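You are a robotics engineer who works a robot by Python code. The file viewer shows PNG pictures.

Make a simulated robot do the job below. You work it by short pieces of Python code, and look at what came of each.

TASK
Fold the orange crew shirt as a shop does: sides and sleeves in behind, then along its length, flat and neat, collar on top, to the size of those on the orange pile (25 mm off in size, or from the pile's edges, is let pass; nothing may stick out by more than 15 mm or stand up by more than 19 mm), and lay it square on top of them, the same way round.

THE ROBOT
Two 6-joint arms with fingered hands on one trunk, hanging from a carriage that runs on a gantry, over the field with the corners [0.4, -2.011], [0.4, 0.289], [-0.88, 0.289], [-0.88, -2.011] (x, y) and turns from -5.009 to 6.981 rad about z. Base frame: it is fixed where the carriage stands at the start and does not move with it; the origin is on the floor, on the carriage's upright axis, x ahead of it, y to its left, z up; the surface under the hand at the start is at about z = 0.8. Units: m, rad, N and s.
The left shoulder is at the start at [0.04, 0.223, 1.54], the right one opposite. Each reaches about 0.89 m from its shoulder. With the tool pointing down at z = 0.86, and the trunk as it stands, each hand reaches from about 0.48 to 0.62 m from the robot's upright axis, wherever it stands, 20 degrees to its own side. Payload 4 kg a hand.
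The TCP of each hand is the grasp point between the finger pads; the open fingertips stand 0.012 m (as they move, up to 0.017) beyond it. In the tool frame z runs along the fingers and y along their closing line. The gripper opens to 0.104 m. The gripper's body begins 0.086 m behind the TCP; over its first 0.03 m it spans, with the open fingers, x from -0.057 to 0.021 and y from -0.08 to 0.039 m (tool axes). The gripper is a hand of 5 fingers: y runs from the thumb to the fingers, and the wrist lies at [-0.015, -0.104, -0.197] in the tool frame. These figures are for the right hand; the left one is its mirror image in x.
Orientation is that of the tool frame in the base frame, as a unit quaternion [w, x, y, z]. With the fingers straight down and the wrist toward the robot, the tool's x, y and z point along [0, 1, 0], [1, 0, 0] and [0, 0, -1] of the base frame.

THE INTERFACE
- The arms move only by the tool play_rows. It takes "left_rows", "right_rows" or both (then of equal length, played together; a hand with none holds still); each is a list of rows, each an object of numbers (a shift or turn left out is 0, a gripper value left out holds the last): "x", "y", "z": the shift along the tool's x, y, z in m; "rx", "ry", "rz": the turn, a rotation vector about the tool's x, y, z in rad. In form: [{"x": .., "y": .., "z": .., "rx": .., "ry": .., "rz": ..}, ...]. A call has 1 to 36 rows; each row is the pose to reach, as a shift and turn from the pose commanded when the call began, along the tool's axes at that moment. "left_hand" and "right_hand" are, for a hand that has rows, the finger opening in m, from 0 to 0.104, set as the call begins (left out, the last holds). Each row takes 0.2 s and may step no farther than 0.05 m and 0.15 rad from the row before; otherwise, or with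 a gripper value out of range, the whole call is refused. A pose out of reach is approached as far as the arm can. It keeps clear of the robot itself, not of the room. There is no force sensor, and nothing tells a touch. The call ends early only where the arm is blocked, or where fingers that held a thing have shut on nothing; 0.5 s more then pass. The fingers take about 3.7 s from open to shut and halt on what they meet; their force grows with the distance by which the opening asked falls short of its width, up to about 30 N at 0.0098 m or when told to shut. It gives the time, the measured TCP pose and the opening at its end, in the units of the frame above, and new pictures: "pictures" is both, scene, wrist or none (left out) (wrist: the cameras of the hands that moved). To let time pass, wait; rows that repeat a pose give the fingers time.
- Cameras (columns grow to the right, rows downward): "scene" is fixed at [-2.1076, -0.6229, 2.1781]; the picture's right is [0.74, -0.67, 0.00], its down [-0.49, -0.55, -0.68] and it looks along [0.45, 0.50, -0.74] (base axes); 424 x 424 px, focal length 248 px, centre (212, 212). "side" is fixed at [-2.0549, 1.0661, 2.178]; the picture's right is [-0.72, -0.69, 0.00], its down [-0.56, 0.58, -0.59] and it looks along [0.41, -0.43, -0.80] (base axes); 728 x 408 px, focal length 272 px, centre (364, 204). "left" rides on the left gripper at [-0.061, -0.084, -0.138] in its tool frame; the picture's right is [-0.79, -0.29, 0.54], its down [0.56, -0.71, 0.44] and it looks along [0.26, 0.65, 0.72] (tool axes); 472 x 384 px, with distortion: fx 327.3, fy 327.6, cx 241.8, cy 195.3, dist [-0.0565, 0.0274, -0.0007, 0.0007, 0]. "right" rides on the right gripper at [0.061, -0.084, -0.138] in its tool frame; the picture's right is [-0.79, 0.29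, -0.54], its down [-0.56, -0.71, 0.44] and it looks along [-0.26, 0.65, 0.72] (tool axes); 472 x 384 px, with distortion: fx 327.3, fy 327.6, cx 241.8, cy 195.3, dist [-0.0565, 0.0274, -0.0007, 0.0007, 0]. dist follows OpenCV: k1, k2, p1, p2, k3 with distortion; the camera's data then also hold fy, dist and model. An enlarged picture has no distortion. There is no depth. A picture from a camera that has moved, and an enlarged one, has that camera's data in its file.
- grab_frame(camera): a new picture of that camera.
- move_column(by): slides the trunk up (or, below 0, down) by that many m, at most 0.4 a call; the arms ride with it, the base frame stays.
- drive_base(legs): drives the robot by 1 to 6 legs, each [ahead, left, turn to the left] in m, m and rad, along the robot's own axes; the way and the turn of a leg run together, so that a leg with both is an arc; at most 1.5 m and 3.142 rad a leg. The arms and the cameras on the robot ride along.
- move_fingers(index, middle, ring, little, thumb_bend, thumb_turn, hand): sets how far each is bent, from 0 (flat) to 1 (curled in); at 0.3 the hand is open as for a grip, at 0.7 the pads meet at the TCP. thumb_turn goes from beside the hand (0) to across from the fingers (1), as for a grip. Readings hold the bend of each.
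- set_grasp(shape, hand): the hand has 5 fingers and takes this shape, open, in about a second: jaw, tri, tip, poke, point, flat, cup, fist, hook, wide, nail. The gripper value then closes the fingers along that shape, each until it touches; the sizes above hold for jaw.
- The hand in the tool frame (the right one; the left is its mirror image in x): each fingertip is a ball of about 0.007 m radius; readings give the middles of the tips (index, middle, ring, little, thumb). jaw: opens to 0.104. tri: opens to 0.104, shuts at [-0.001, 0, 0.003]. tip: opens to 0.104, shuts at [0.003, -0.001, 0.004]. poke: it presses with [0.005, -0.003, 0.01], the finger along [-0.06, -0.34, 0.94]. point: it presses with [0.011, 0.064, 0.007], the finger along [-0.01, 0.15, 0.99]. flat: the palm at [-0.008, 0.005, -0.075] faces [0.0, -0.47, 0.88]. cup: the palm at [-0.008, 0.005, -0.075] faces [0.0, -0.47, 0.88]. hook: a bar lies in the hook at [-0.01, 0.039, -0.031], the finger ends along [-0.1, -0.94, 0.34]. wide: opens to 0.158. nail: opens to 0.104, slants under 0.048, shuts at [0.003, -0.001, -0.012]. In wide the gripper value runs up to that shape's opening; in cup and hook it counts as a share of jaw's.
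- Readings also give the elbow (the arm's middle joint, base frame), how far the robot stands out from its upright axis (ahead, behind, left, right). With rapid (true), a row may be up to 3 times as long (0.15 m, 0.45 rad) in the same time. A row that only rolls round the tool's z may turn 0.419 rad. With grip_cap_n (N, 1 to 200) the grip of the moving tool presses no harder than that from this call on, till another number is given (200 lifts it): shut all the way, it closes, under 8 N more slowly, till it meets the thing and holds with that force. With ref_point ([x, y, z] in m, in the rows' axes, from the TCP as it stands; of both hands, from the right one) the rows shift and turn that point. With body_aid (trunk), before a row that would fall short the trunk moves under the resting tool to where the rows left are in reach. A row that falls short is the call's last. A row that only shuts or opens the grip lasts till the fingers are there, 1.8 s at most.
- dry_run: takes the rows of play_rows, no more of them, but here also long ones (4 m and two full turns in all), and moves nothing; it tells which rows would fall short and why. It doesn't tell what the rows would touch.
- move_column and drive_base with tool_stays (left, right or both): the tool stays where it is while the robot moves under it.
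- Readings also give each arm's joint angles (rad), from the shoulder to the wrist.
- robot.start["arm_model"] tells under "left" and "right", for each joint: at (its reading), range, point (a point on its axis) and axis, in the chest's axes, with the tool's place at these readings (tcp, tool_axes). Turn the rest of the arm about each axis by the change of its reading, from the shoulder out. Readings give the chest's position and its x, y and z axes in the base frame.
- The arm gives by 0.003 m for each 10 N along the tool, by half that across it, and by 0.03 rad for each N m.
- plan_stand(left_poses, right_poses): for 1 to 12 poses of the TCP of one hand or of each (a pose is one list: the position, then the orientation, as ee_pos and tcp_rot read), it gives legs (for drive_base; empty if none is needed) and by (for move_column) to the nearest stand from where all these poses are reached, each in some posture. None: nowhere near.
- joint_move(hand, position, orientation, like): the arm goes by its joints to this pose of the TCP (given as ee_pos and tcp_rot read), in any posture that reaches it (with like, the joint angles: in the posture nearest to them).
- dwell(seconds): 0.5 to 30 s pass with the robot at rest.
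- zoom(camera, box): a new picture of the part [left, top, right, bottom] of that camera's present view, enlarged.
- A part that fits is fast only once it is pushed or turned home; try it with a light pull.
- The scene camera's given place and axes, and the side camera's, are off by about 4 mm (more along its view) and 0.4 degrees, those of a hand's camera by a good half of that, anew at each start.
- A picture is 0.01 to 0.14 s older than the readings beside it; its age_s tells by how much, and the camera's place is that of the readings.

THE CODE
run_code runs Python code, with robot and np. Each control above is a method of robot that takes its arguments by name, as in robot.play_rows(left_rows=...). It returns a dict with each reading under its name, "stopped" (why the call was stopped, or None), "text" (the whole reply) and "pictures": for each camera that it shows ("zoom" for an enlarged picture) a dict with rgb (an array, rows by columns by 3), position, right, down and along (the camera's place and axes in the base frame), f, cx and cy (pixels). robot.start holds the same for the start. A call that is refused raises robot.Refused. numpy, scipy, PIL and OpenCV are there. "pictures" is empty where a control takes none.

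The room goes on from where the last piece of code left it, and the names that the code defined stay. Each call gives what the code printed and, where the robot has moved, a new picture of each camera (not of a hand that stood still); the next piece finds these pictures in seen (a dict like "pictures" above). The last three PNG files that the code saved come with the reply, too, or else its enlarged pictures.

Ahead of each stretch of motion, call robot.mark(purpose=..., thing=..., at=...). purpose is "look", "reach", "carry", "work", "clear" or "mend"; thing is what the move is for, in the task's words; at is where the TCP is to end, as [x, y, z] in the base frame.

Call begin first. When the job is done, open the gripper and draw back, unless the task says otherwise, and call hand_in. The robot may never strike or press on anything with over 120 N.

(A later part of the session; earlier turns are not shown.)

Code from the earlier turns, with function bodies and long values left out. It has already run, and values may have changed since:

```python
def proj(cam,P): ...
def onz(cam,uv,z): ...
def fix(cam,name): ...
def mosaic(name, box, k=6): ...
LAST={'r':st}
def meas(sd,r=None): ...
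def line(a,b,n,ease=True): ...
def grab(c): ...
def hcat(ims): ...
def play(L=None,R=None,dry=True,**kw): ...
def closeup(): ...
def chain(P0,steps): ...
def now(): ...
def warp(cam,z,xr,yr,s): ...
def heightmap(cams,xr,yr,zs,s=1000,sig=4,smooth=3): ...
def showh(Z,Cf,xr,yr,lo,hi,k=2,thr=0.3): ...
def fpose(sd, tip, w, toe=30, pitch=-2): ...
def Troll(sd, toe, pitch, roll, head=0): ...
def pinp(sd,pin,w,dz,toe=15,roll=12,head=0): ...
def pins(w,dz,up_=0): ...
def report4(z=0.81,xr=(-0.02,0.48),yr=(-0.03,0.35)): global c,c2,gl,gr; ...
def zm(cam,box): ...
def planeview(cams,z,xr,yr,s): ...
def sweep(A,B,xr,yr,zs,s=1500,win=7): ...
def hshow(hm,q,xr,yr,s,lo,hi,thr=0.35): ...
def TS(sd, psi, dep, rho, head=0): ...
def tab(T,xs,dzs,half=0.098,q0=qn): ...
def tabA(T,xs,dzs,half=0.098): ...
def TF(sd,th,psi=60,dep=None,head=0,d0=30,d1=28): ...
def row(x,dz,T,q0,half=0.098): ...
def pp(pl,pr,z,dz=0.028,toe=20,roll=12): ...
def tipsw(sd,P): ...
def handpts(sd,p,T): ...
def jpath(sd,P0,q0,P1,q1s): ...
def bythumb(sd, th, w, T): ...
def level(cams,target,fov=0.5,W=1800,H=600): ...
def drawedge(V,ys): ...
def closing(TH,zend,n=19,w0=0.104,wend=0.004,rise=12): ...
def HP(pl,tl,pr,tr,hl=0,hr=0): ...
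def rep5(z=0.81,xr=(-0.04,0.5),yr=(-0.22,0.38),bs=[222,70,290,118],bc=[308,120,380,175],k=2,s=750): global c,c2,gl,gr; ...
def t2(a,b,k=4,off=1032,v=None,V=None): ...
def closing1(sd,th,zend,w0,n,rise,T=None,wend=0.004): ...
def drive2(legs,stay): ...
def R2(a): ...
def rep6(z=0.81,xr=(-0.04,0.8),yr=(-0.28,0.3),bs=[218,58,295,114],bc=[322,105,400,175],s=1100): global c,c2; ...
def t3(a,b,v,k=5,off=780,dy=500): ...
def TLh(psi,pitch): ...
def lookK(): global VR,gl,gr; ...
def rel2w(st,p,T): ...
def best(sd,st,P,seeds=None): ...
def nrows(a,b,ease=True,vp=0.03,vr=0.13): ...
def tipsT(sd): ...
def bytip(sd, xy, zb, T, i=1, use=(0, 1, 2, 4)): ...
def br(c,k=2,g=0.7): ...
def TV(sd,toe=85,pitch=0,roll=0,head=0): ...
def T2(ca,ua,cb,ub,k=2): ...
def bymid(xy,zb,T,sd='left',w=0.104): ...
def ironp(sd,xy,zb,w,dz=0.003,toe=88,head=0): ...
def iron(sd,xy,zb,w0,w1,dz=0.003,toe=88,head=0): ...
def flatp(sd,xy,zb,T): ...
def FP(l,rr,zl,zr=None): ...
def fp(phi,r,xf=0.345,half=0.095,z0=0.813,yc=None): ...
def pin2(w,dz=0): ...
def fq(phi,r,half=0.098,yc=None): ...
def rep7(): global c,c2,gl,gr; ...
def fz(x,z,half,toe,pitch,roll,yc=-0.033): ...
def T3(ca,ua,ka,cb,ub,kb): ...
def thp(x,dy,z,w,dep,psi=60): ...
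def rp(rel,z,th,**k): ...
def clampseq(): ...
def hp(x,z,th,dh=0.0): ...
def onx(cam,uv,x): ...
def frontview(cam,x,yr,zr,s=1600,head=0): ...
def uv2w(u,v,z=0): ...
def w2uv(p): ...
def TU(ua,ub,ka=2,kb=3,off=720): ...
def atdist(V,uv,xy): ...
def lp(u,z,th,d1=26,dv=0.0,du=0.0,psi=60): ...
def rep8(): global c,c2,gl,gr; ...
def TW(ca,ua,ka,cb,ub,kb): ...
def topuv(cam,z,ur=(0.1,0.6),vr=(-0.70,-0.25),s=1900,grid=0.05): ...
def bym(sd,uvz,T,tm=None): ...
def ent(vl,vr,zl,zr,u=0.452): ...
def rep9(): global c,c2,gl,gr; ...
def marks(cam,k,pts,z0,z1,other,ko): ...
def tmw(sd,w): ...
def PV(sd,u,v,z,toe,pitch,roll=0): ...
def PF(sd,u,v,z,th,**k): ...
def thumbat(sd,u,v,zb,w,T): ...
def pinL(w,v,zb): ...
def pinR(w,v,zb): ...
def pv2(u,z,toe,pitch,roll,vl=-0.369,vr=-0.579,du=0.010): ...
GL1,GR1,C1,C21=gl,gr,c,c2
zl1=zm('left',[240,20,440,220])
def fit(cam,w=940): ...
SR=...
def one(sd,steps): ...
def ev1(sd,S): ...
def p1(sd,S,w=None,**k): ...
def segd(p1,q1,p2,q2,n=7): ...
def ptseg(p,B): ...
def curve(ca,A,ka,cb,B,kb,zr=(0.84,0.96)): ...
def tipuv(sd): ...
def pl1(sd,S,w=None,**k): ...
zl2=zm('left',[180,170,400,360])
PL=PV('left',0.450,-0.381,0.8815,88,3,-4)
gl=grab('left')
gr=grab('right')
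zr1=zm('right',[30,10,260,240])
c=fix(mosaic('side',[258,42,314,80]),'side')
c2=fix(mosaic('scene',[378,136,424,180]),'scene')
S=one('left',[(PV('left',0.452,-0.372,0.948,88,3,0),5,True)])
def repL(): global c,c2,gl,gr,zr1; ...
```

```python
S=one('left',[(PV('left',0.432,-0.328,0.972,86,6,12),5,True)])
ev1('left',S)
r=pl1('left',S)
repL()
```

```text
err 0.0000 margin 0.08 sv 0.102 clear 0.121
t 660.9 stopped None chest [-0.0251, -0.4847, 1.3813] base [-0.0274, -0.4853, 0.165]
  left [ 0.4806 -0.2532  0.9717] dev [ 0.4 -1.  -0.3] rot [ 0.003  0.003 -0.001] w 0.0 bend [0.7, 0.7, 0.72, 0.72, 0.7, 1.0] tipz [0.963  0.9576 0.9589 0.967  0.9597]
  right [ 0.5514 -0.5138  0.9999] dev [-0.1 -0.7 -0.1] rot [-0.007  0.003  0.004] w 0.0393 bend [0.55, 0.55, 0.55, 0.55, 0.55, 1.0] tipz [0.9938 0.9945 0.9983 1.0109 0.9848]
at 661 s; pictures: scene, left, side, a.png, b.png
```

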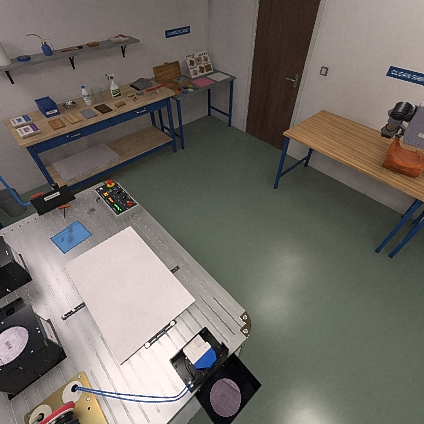

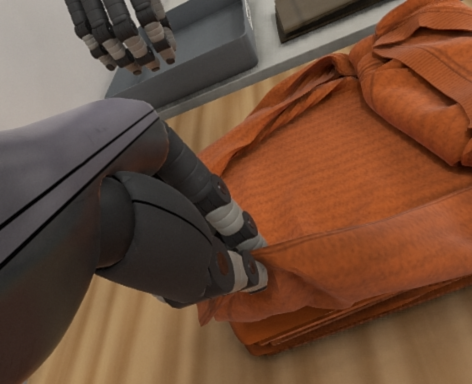

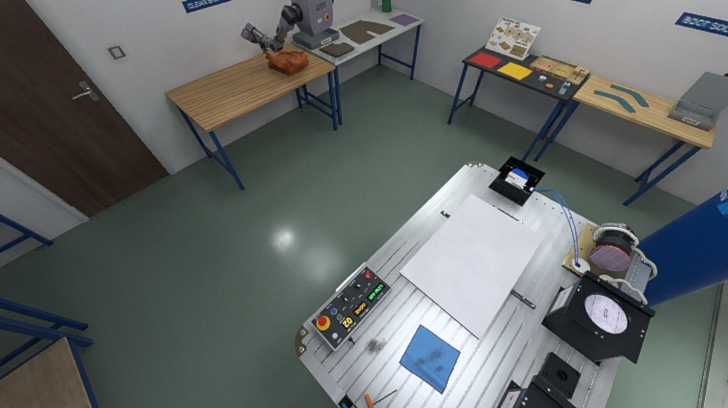

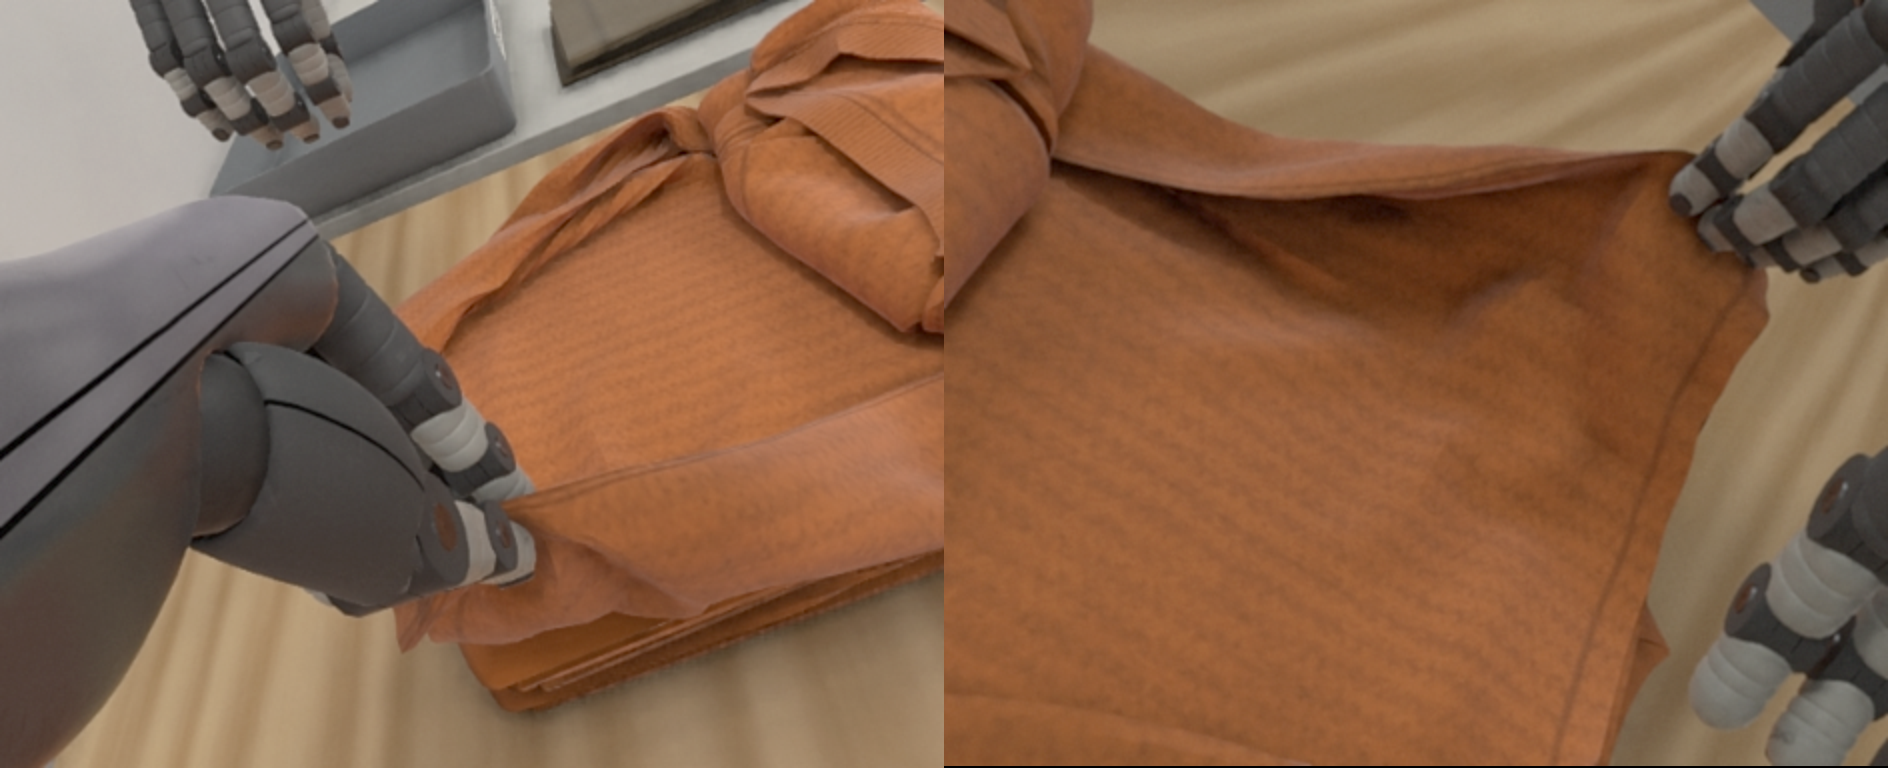

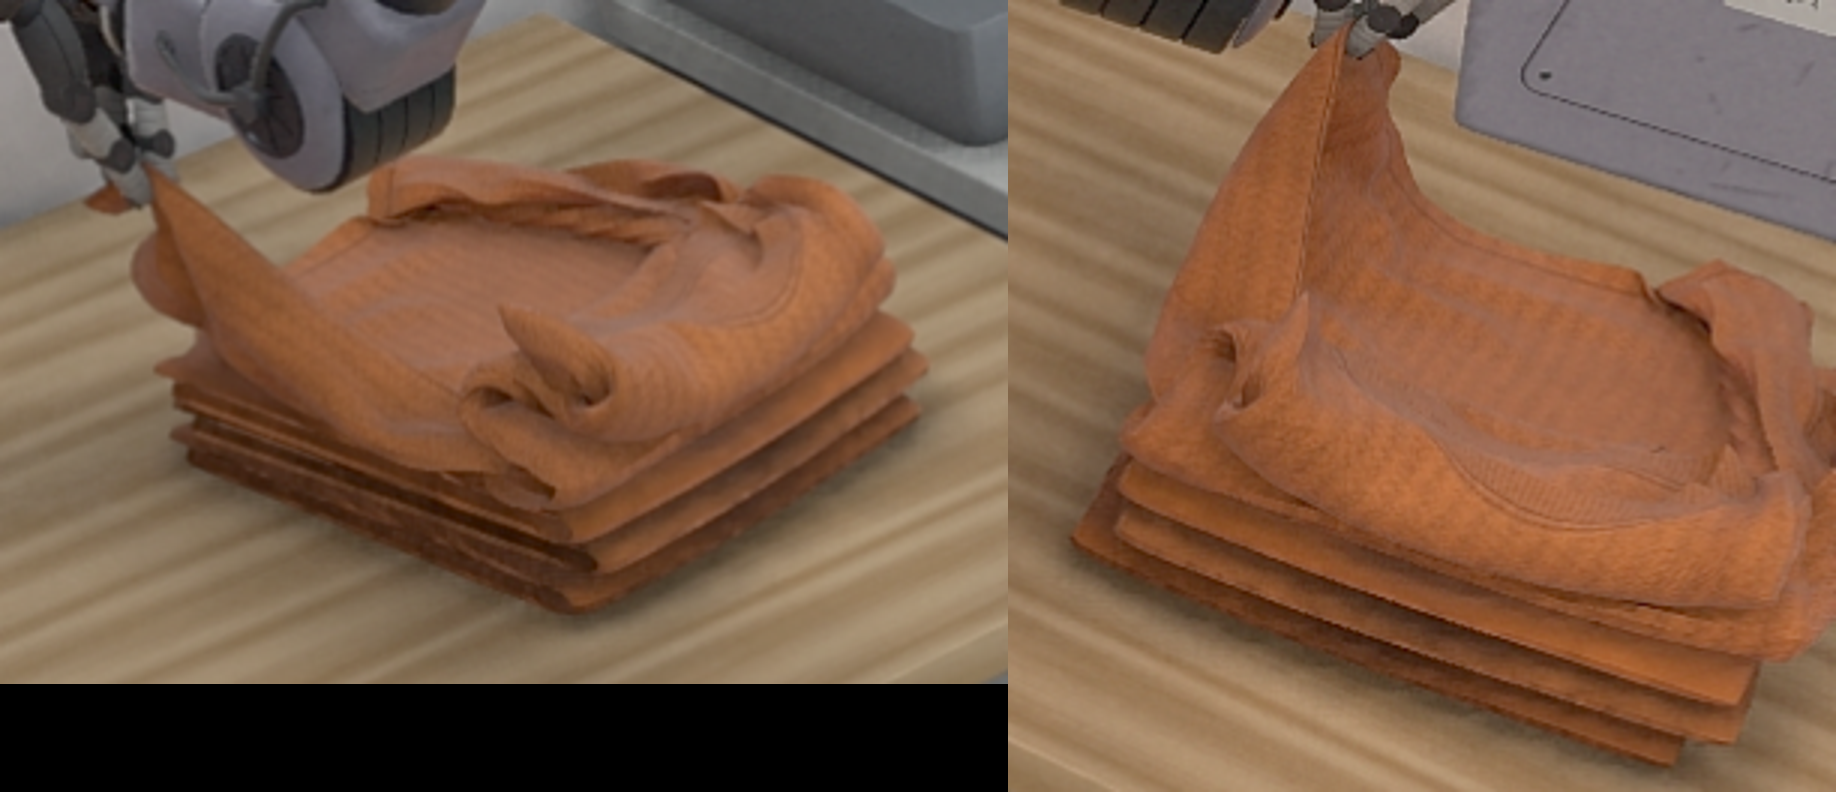

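```python
S=one('left',[(PV('left',0.447,-0.330,0.942,87,5,6),3,False),(PV('left',0.460,-0.372,0.926,88,4,-8),4,False),(PV('left',0.466,-0.412,0.903,88,4,-20),4,True)])
ev1('left',S)
r=pl1('left',S)
repL()
hcat([topuv(gl,0.872,ur=(0.2,0.56),vr=(-0.68,-0.28),s=2300),topuv(gr,0.872,ur=(0.2,0.56),vr=(-0.68,-0.28),s=2300)]).save('c.png')
```

```text
err 0.0000 margin -0.00 sv 0.099 clear 0.079
t 663.9 stopped None chest [-0.0252, -0.4846, 1.3813] base [-0.0274, -0.4853, 0.167]
  left [ 0.5271 -0.3293  0.9029] dev [-0.5  0.1 -0.1] rot [0.003 0.005 0.001] w 0.0 bend [0.7, 0.7, 0.72, 0.72, 0.7, 1.0] tipz [0.8907 0.8943 0.9043 0.9215 0.8918]
  right [ 0.5512 -0.5136  0.9999] dev [-0.3 -0.5 -0.1] rot [-0.007  0.005  0.004] w 0.0393 bend [0.55, 0.55, 0.55, 0.55, 0.55, 1.0] tipz [0.9938 0.9945 0.9982 1.0108 0.9848]
at 664 s; pictures: scene, left, side, a.png, b.png, c.png
```

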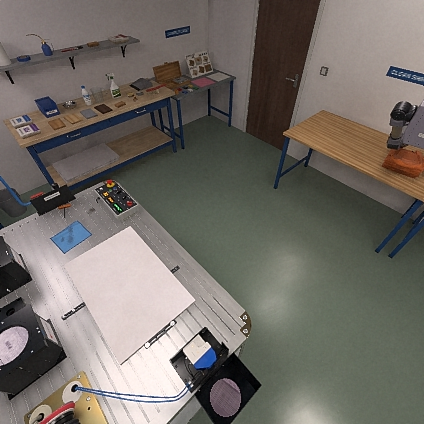

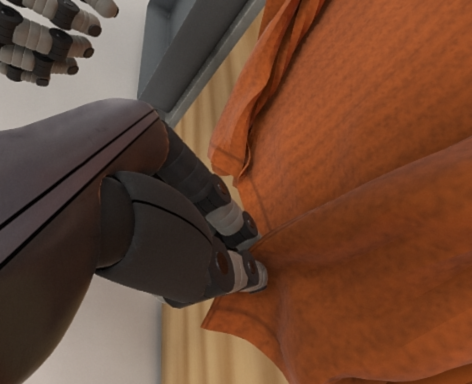

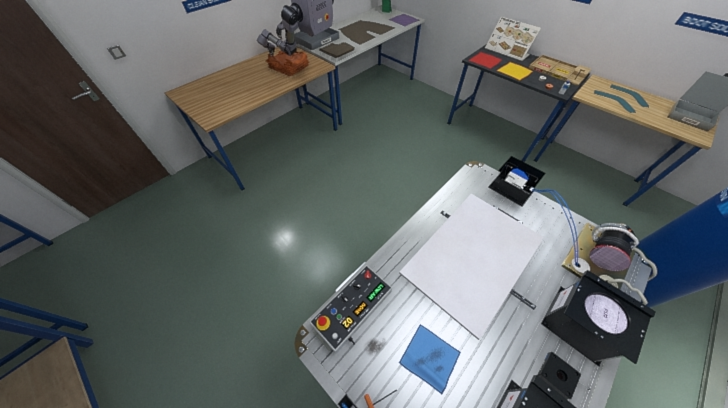

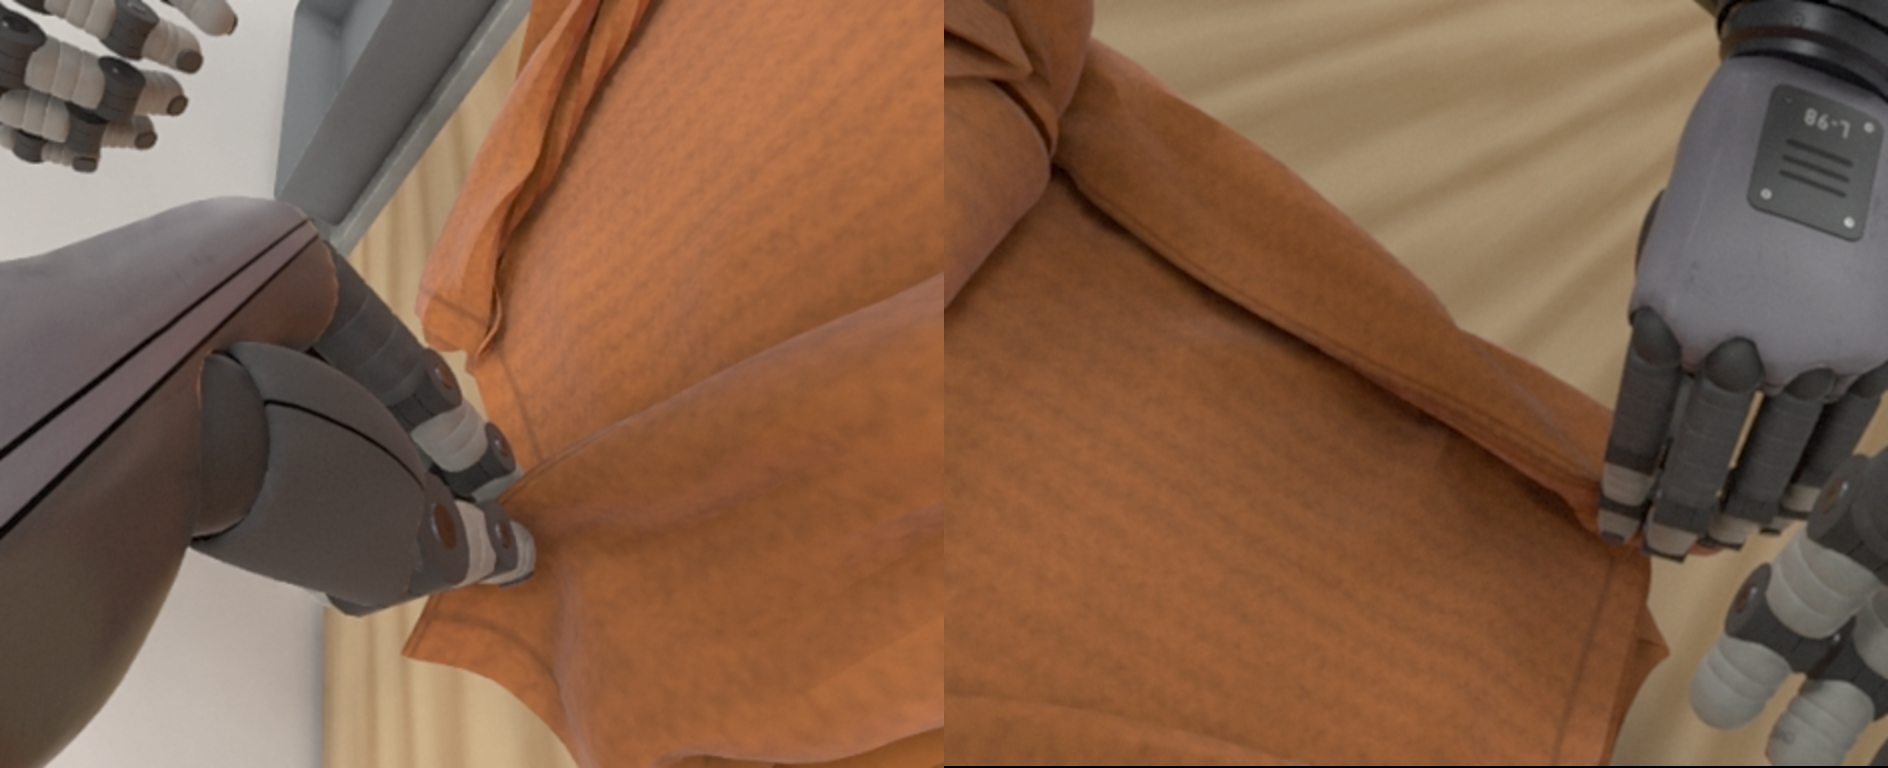

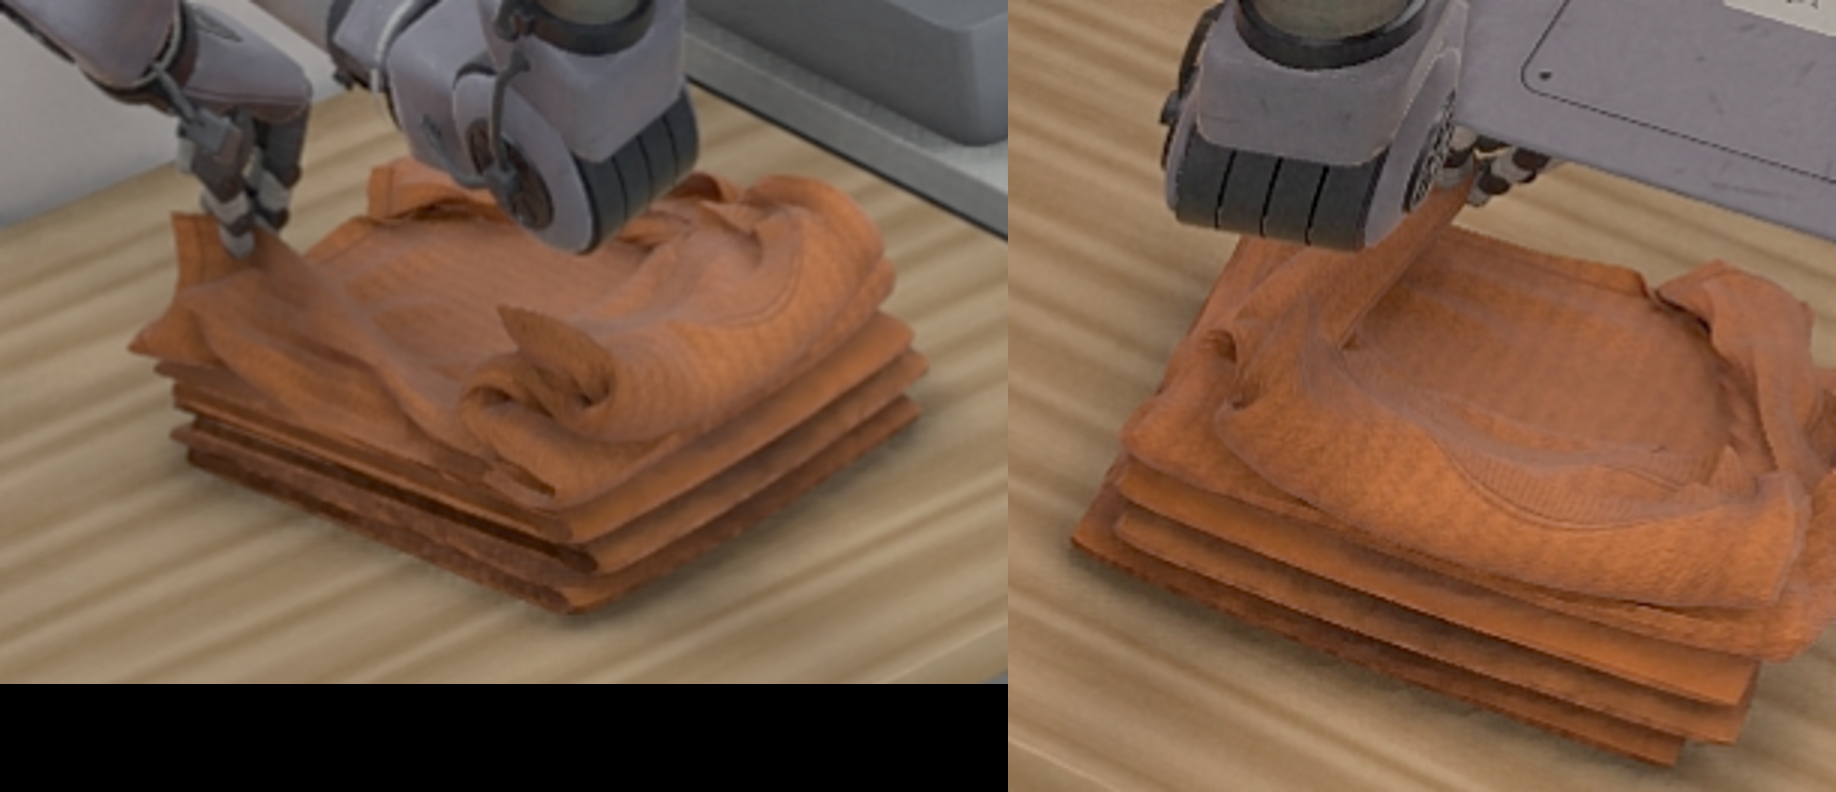

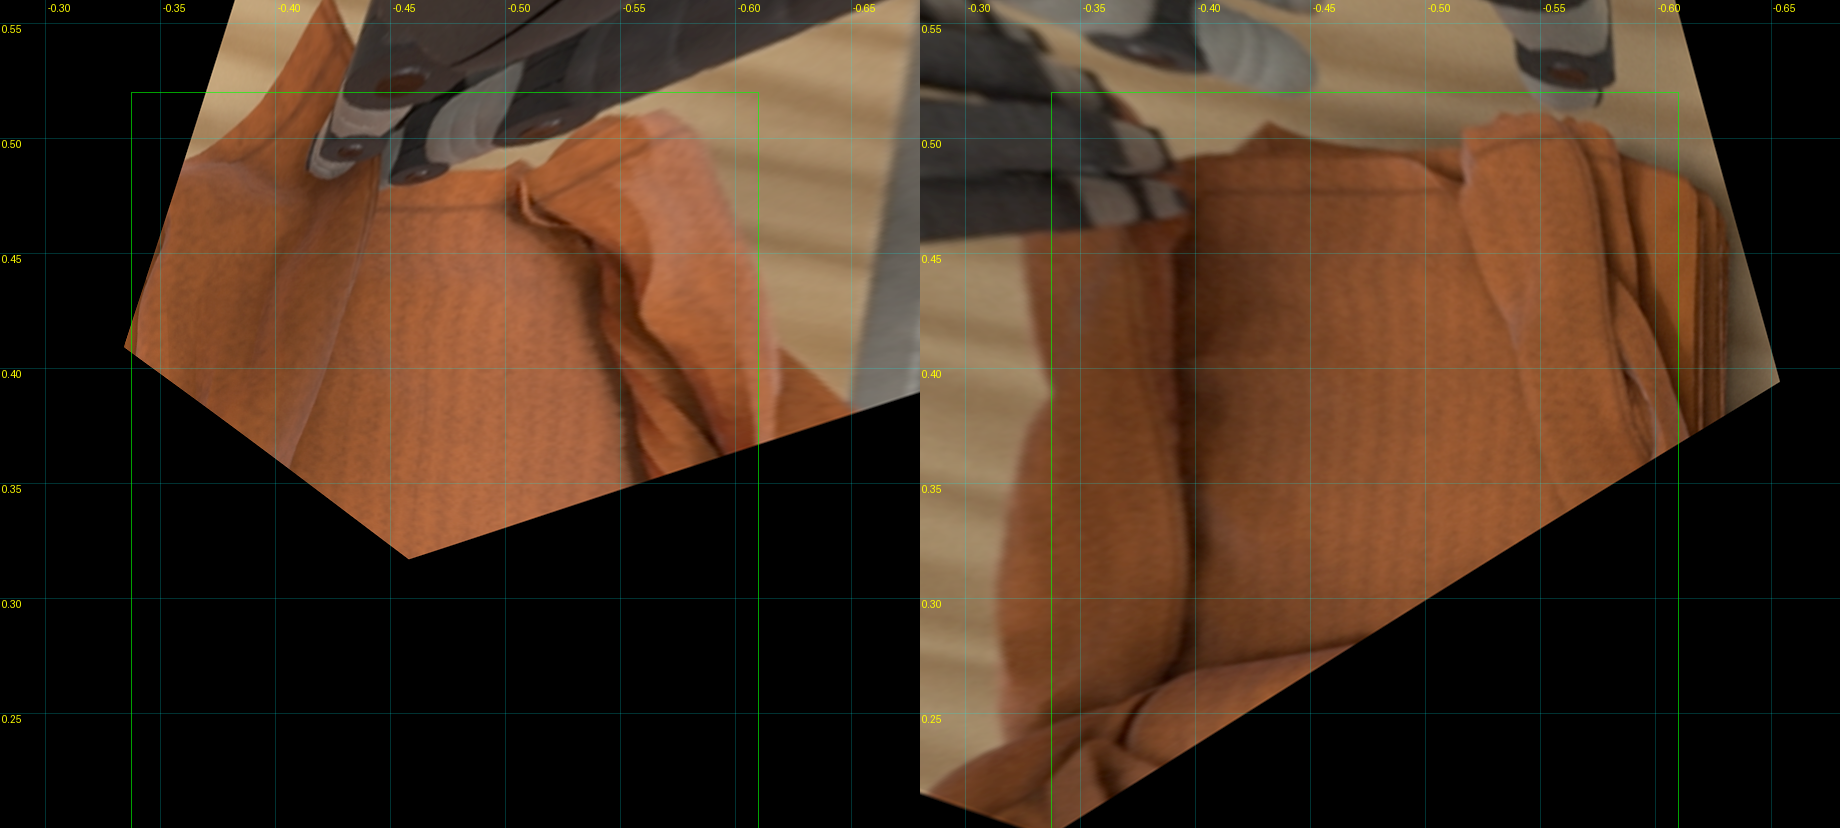

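```python
S=one('left',[(PV('left',0.462,-0.421,0.884,88,5,-15),3,True)])
S2=line(S[-1],PV('left',0.462,-0.432,0.886,88,5,-15),3,False)
S3=line(S2[-1],PV('left',0.462,-0.436,0.91,88,5,-12),2,False);S3+=line(S3[-1],PV('left',0.455,-0.375,0.985,85,9,-2),5,True)
ev1('left',S+S2+S3)
r=pl1('left',S)
robot.mark(purpose='clear',thing='orange crew shirt: left lower flap',at=[float(x) for x in S3[-1][0]])
r=pl1('left',S2+[S2[-1]]+S3,0.026)
rep9()
hcat([topuv(gl,0.872,ur=(0.2,0.56),vr=(-0.68,-0.28),s=2300),topuv(gr,0.872,ur=(0.2,0.56),vr=(-0.68,-0.28),s=2300)]).save('c.png')
```

```text
err 0.0000 margin -0.00 sv 0.120 clear 0.056
t 664.8 stopped None chest [-0.0251, -0.4846, 1.3813] base [-0.0274, -0.4853, 0.167]
  left [ 0.5249 -0.338   0.8836] dev [-0.2  1.  -0.4] rot [0.005 0.007 0.001] w 0.0 bend [0.7, 0.7, 0.72, 0.72, 0.7, 1.0] tipz [0.8719 0.8741 0.8828 0.8988 0.8722]
  right [ 0.5513 -0.5136  0.9999] dev [-0.2 -0.5 -0.1] rot [-0.007  0.003  0.004] w 0.0393 bend [0.55, 0.55, 0.55, 0.55, 0.55, 1.0] tipz [0.9938 0.9945 0.9983 1.0109 0.9848]
t 667.6 stopped None chest [-0.0252, -0.4848, 1.3813] base [-0.0274, -0.4853, 0.165]
  left [ 0.5113 -0.2949  0.9853] dev [ 0.6 -0.1  0.3] rot [0.009 0.004 0.006] w 0.0269 bend [0.6, 0.6, 0.59, 0.61, 0.6, 1.0] tipz [0.9773 0.978  0.9817 0.9943 0.9728]
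  right [ 0.5512 -0.5139  0.9999] dev [-0.3 -0.8 -0.1] rot [-0.007  0.005  0.004] w 0.0393 bend [0.55, 0.55, 0.55, 0.55, 0.55, 1.0] tipz [0.9938 0.9945 0.9982 1.0108 0.9848]
at 668 s; pictures: scene, left, side, a.png, b.png, c.png
```

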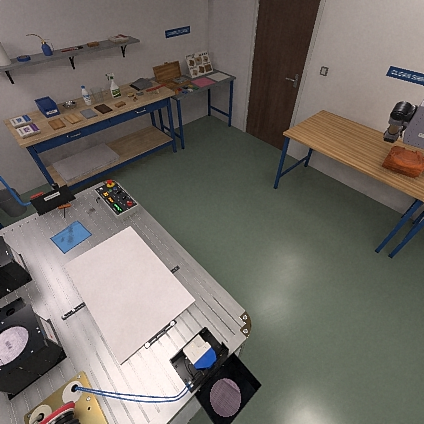

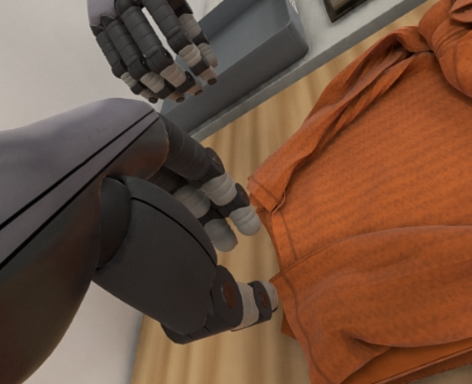

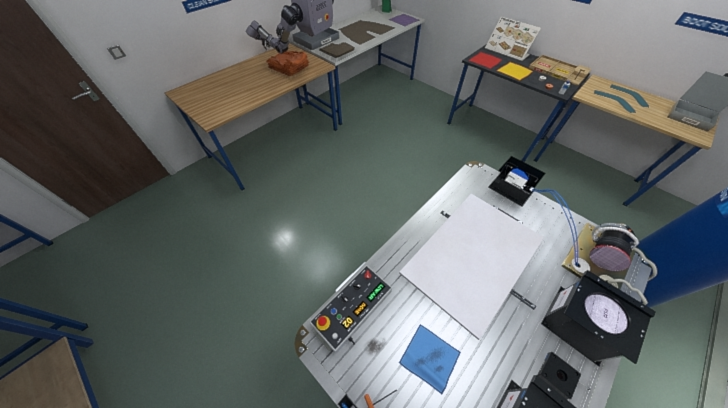

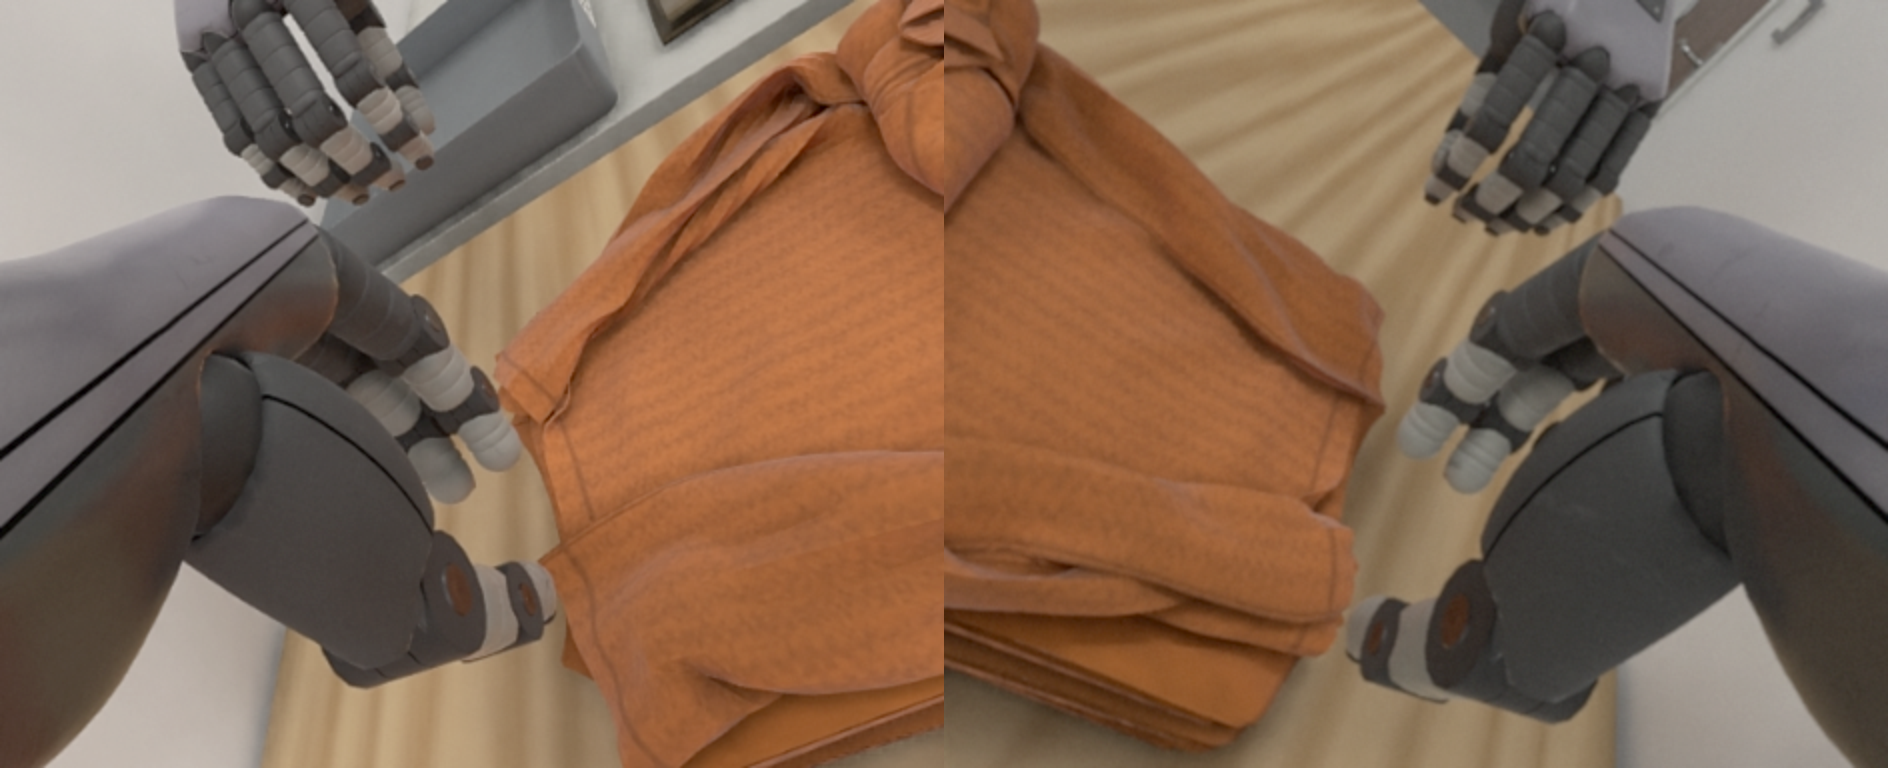

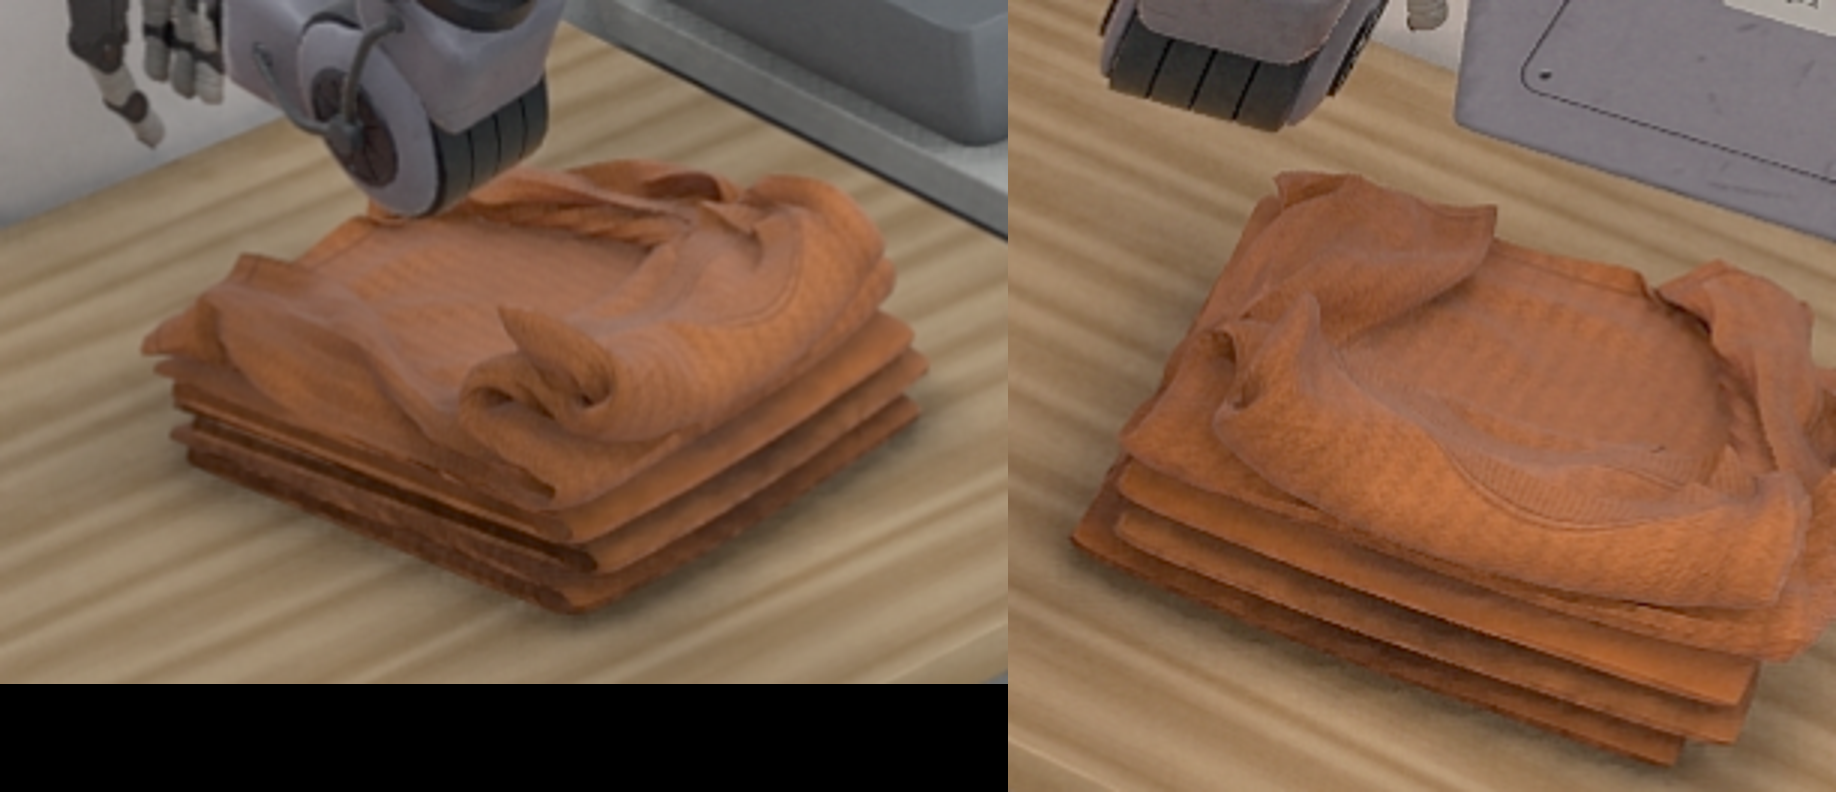

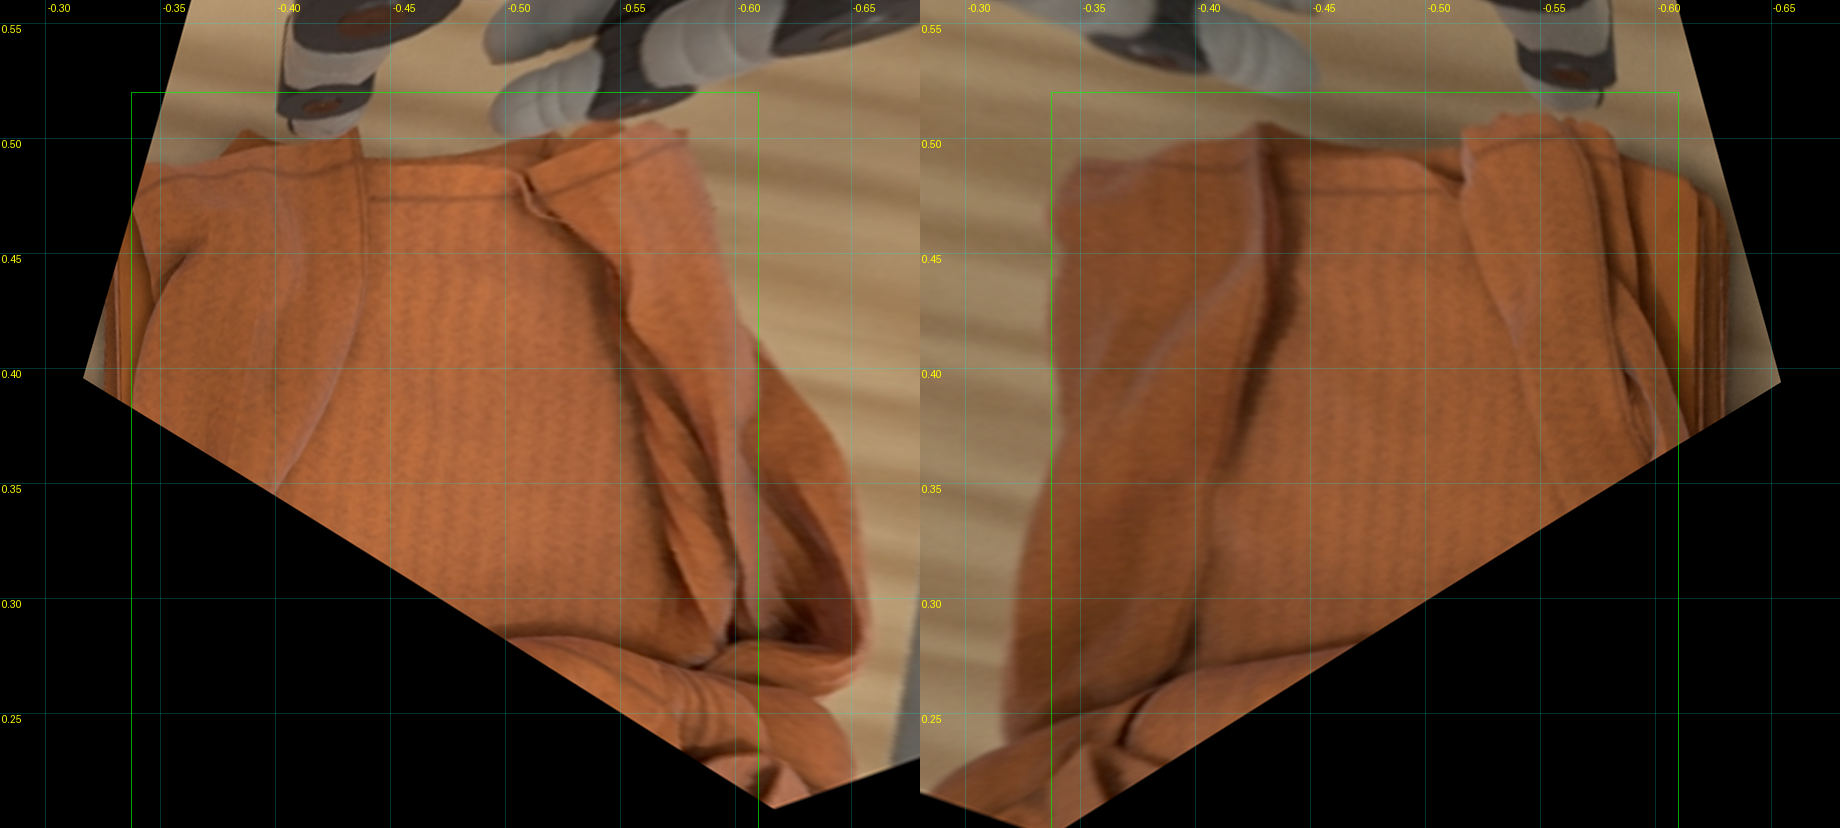

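```python
TRr=Troll('right',85,4,15,9.5)
A0=thumbat('right',0.458,-0.600,0.905,0.03,TRr);A1=thumbat('right',0.458,-0.599,0.879,0.03,TRr);A2=thumbat('right',0.458,-0.598,0.869,0.03,TRr);A3=thumbat('right',0.458,-0.574,0.870,0.0,TRr)
S=one('right',[(A0,4,False),(A1,3,True)])
ev1('right',S+[A2,A3])
robot.mark(purpose='mend',thing='orange crew shirt: right lower flap',at=[float(x) for x in A3[0]])
r=pl1('right',S,0.03)
print(tipuv('right'))
def repR():
    global gl,gr,zl1,c,c2
    gl=grab('left');gr=grab('right');zl1=zm('left',[212,10,442,240])
    hcat([br(zl1,2),br(gr,2)]).save('a.png')
    c=fix(mosaic('side',[258,42,314,80]),'side');c2=fix(mosaic('scene',[378,136,424,180]),'scene');hcat([br(c,3),br(c2,3)]).save('b.png')
zr2=zm('right',[72,170,292,360]);gl=grab('left');zl1=zm('left',[212,10,442,240]);hcat([br(zl1,2),br(zr2,2)]).save('a.png')
```

```text
err 0.0003 margin 0.20 sv 0.000 clear 0.091
t 670.1 stopped None chest [-0.0253, -0.4846, 1.3813] base [-0.0274, -0.4853, 0.167]
  left [ 0.5108 -0.2948  0.9848] dev [ 0.1 -0.  -0.2] rot [0.009 0.004 0.006] w 0.0269 bend [0.6, 0.6, 0.59, 0.61, 0.6, 1.0] tipz [0.9768 0.9775 0.9812 0.9938 0.9723]
  right [ 0.5472 -0.4936  0.8897] dev [-2.2 -1.2 -0.3] rot [-0.003  0.    -0.001] w 0.0294 bend [0.59, 0.59, 0.58, 0.59, 0.59, 1.0] tipz [0.8819 0.8777 0.877  0.8828 0.879 ]
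[[ 0.4523 -0.554   0.8889]
 [ 0.4691 -0.5552  0.8847]
 [ 0.4866 -0.5569  0.884 ]
 [ 0.5095 -0.559   0.8898]
 [ 0.4557 -0.5999  0.886 ]]
at 670 s; pictures: scene, right, side, a.png
```

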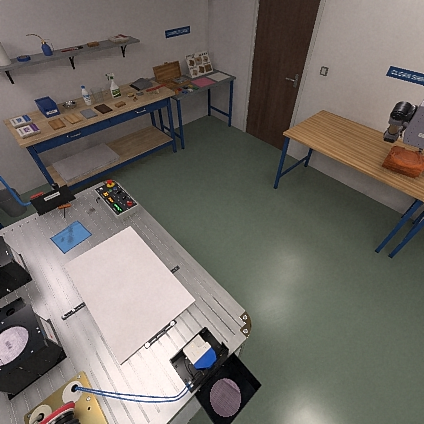

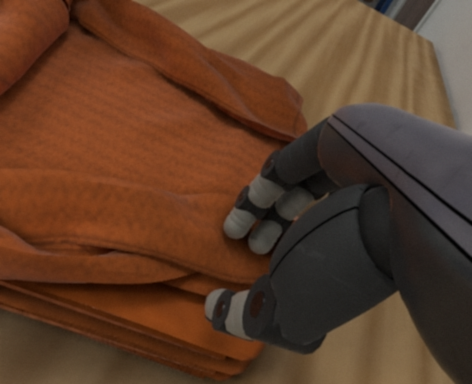

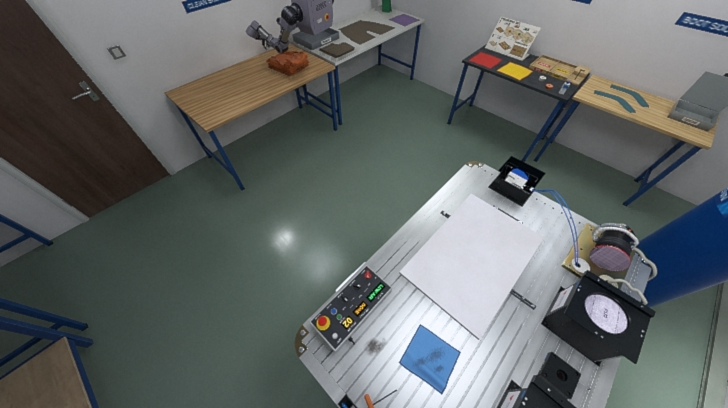

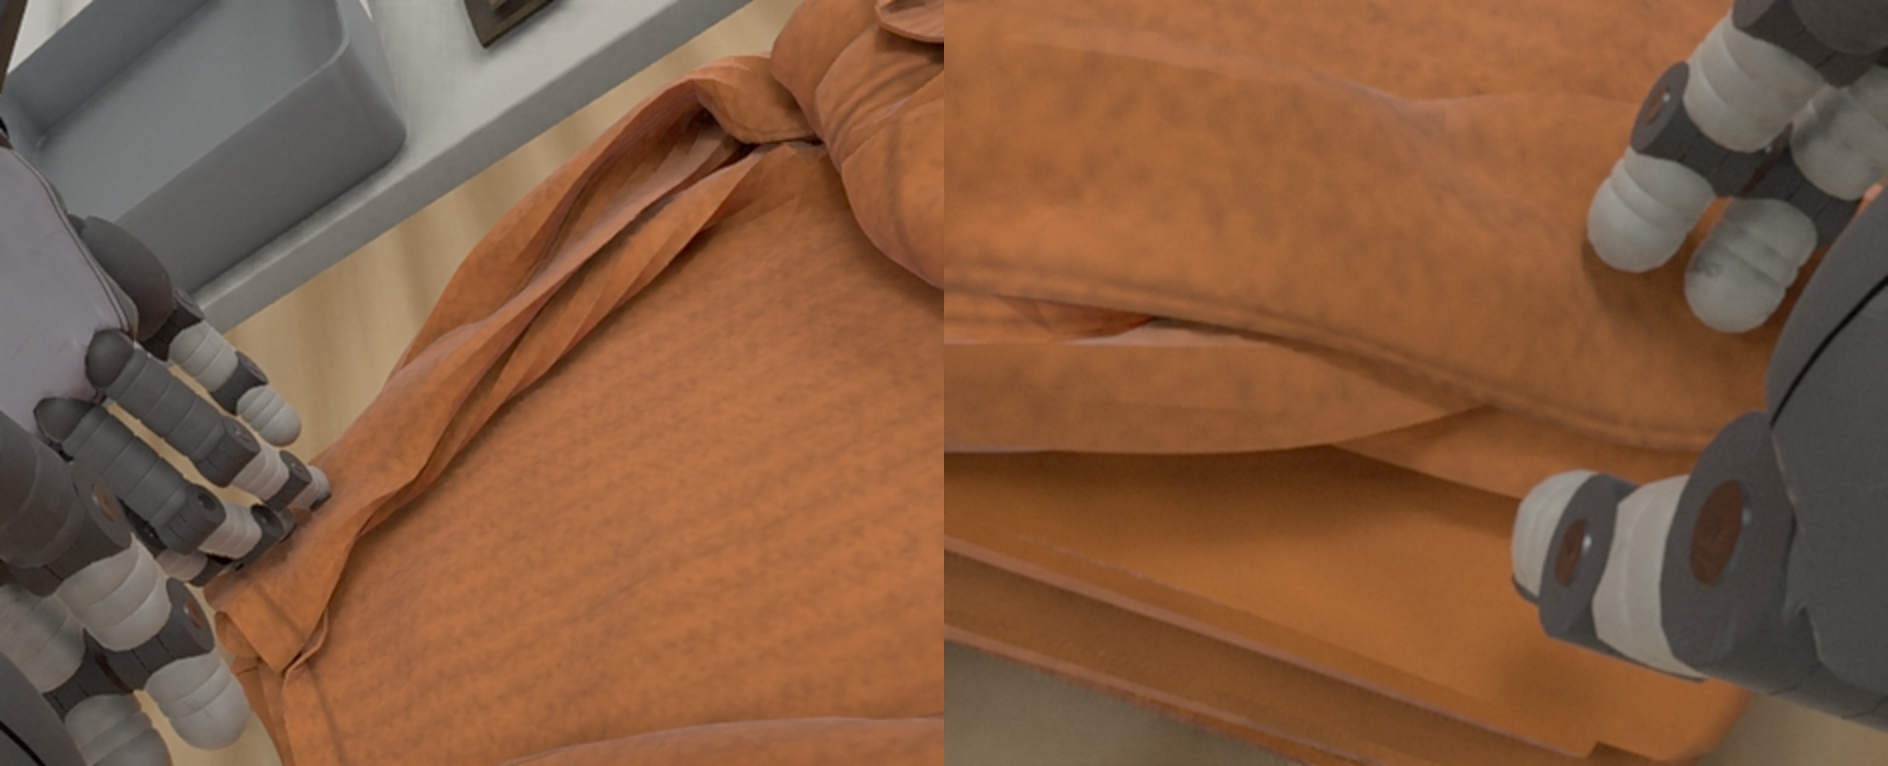

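```python
B=proj(GR1,np.array([uv2w(*p) for p in SR]))[0]
curve(zr2,[(2,275),(150,285),(300,315),(420,358),(540,400),(680,438),(770,440)],2,GR1,B,1,zr=(0.85,0.90))
for p in [(390,447),(570,497),(545,407)]:print(p,[w2uv(onz(zr2,np.array(p)/2,z)).round(3) for z in (0.86,0.865,0.87,0.875)])
for pit in (10,15,20):
  TRr=Troll('right',85,pit,2,9.5)
  A1=thumbat('right',0.460,-0.599,0.879,0.03,TRr);A2=thumbat('right',0.460,-0.598,0.868,0.03,TRr);A3=thumbat('right',0.460,-0.572,0.869,0.0,TRr)
  ev1('right',one('right',[(A1,2,True)])+[A2,A3])
  for A,w in((A2,0.03),(A3,0)):print(pit,w,w2uv(A[0]+A[1]@tmw('right',w)).round(4),w2uv(A[0]).round(4))
```

```text
(2, 275) [ 0.3741 -0.591   0.8765] 0.0
(150, 285) [ 0.3945 -0.5954  0.895 ] 0.0
(300, 315) [ 0.4113 -0.5939  0.8975] 0.0
(420, 358) [ 0.4253 -0.5821  0.876 ] 0.0
(540, 400) [ 0.4447 -0.5676  0.85  ] 0.1
(680, 438) [ 0.4681 -0.5656  0.85  ] 2.2
(770, 440) [ 0.4826 -0.5609  0.851 ] 0.0
(390, 447) [array([ 0.426, -0.588,  0.86 ]), array([ 0.426, -0.59 ,  0.865]), array([ 0.426, -0.592,  0.87 ]), array([ 0.426, -0.595,  0.875])]
(570, 497) [array([ 0.452, -0.586,  0.86 ]), array([ 0.451, -0.588,  0.865]), array([ 0.451, -0.591,  0.87 ]), array([ 0.45 , -0.593,  0.875])]
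(545, 407) [array([ 0.445, -0.574,  0.86 ]), array([ 0.444, -0.577,  0.865]), array([ 0.444, -0.579,  0.87 ]), array([ 0.443, -0.582,  0.875])]
err 0.0000 margin 0.19 sv 0.061 clear 0.095
10 0.03 [ 0.4738 -0.5545  0.8807] [ 0.462  -0.5759  0.8815]
10 0 [ 0.4712 -0.558   0.8765] [ 0.4607 -0.5646  0.8798]
err 0.0000 margin 0.19 sv 0.060 clear 0.102
15 0.03 [ 0.4737 -0.5552  0.8845] [ 0.462  -0.5765  0.8834]
15 0 [ 0.4712 -0.5581  0.8778] [ 0.4607 -0.565   0.8805]
err 0.0000 margin 0.19 sv 0.057 clear 0.107
20 0.03 [ 0.4736 -0.5562  0.8883] [ 0.4619 -0.5773  0.8852]
20 0 [ 0.4712 -0.5583  0.879 ] [ 0.4607 -0.5654  0.8811]
at 670 s; pictures: none, as the robot has not moved
```

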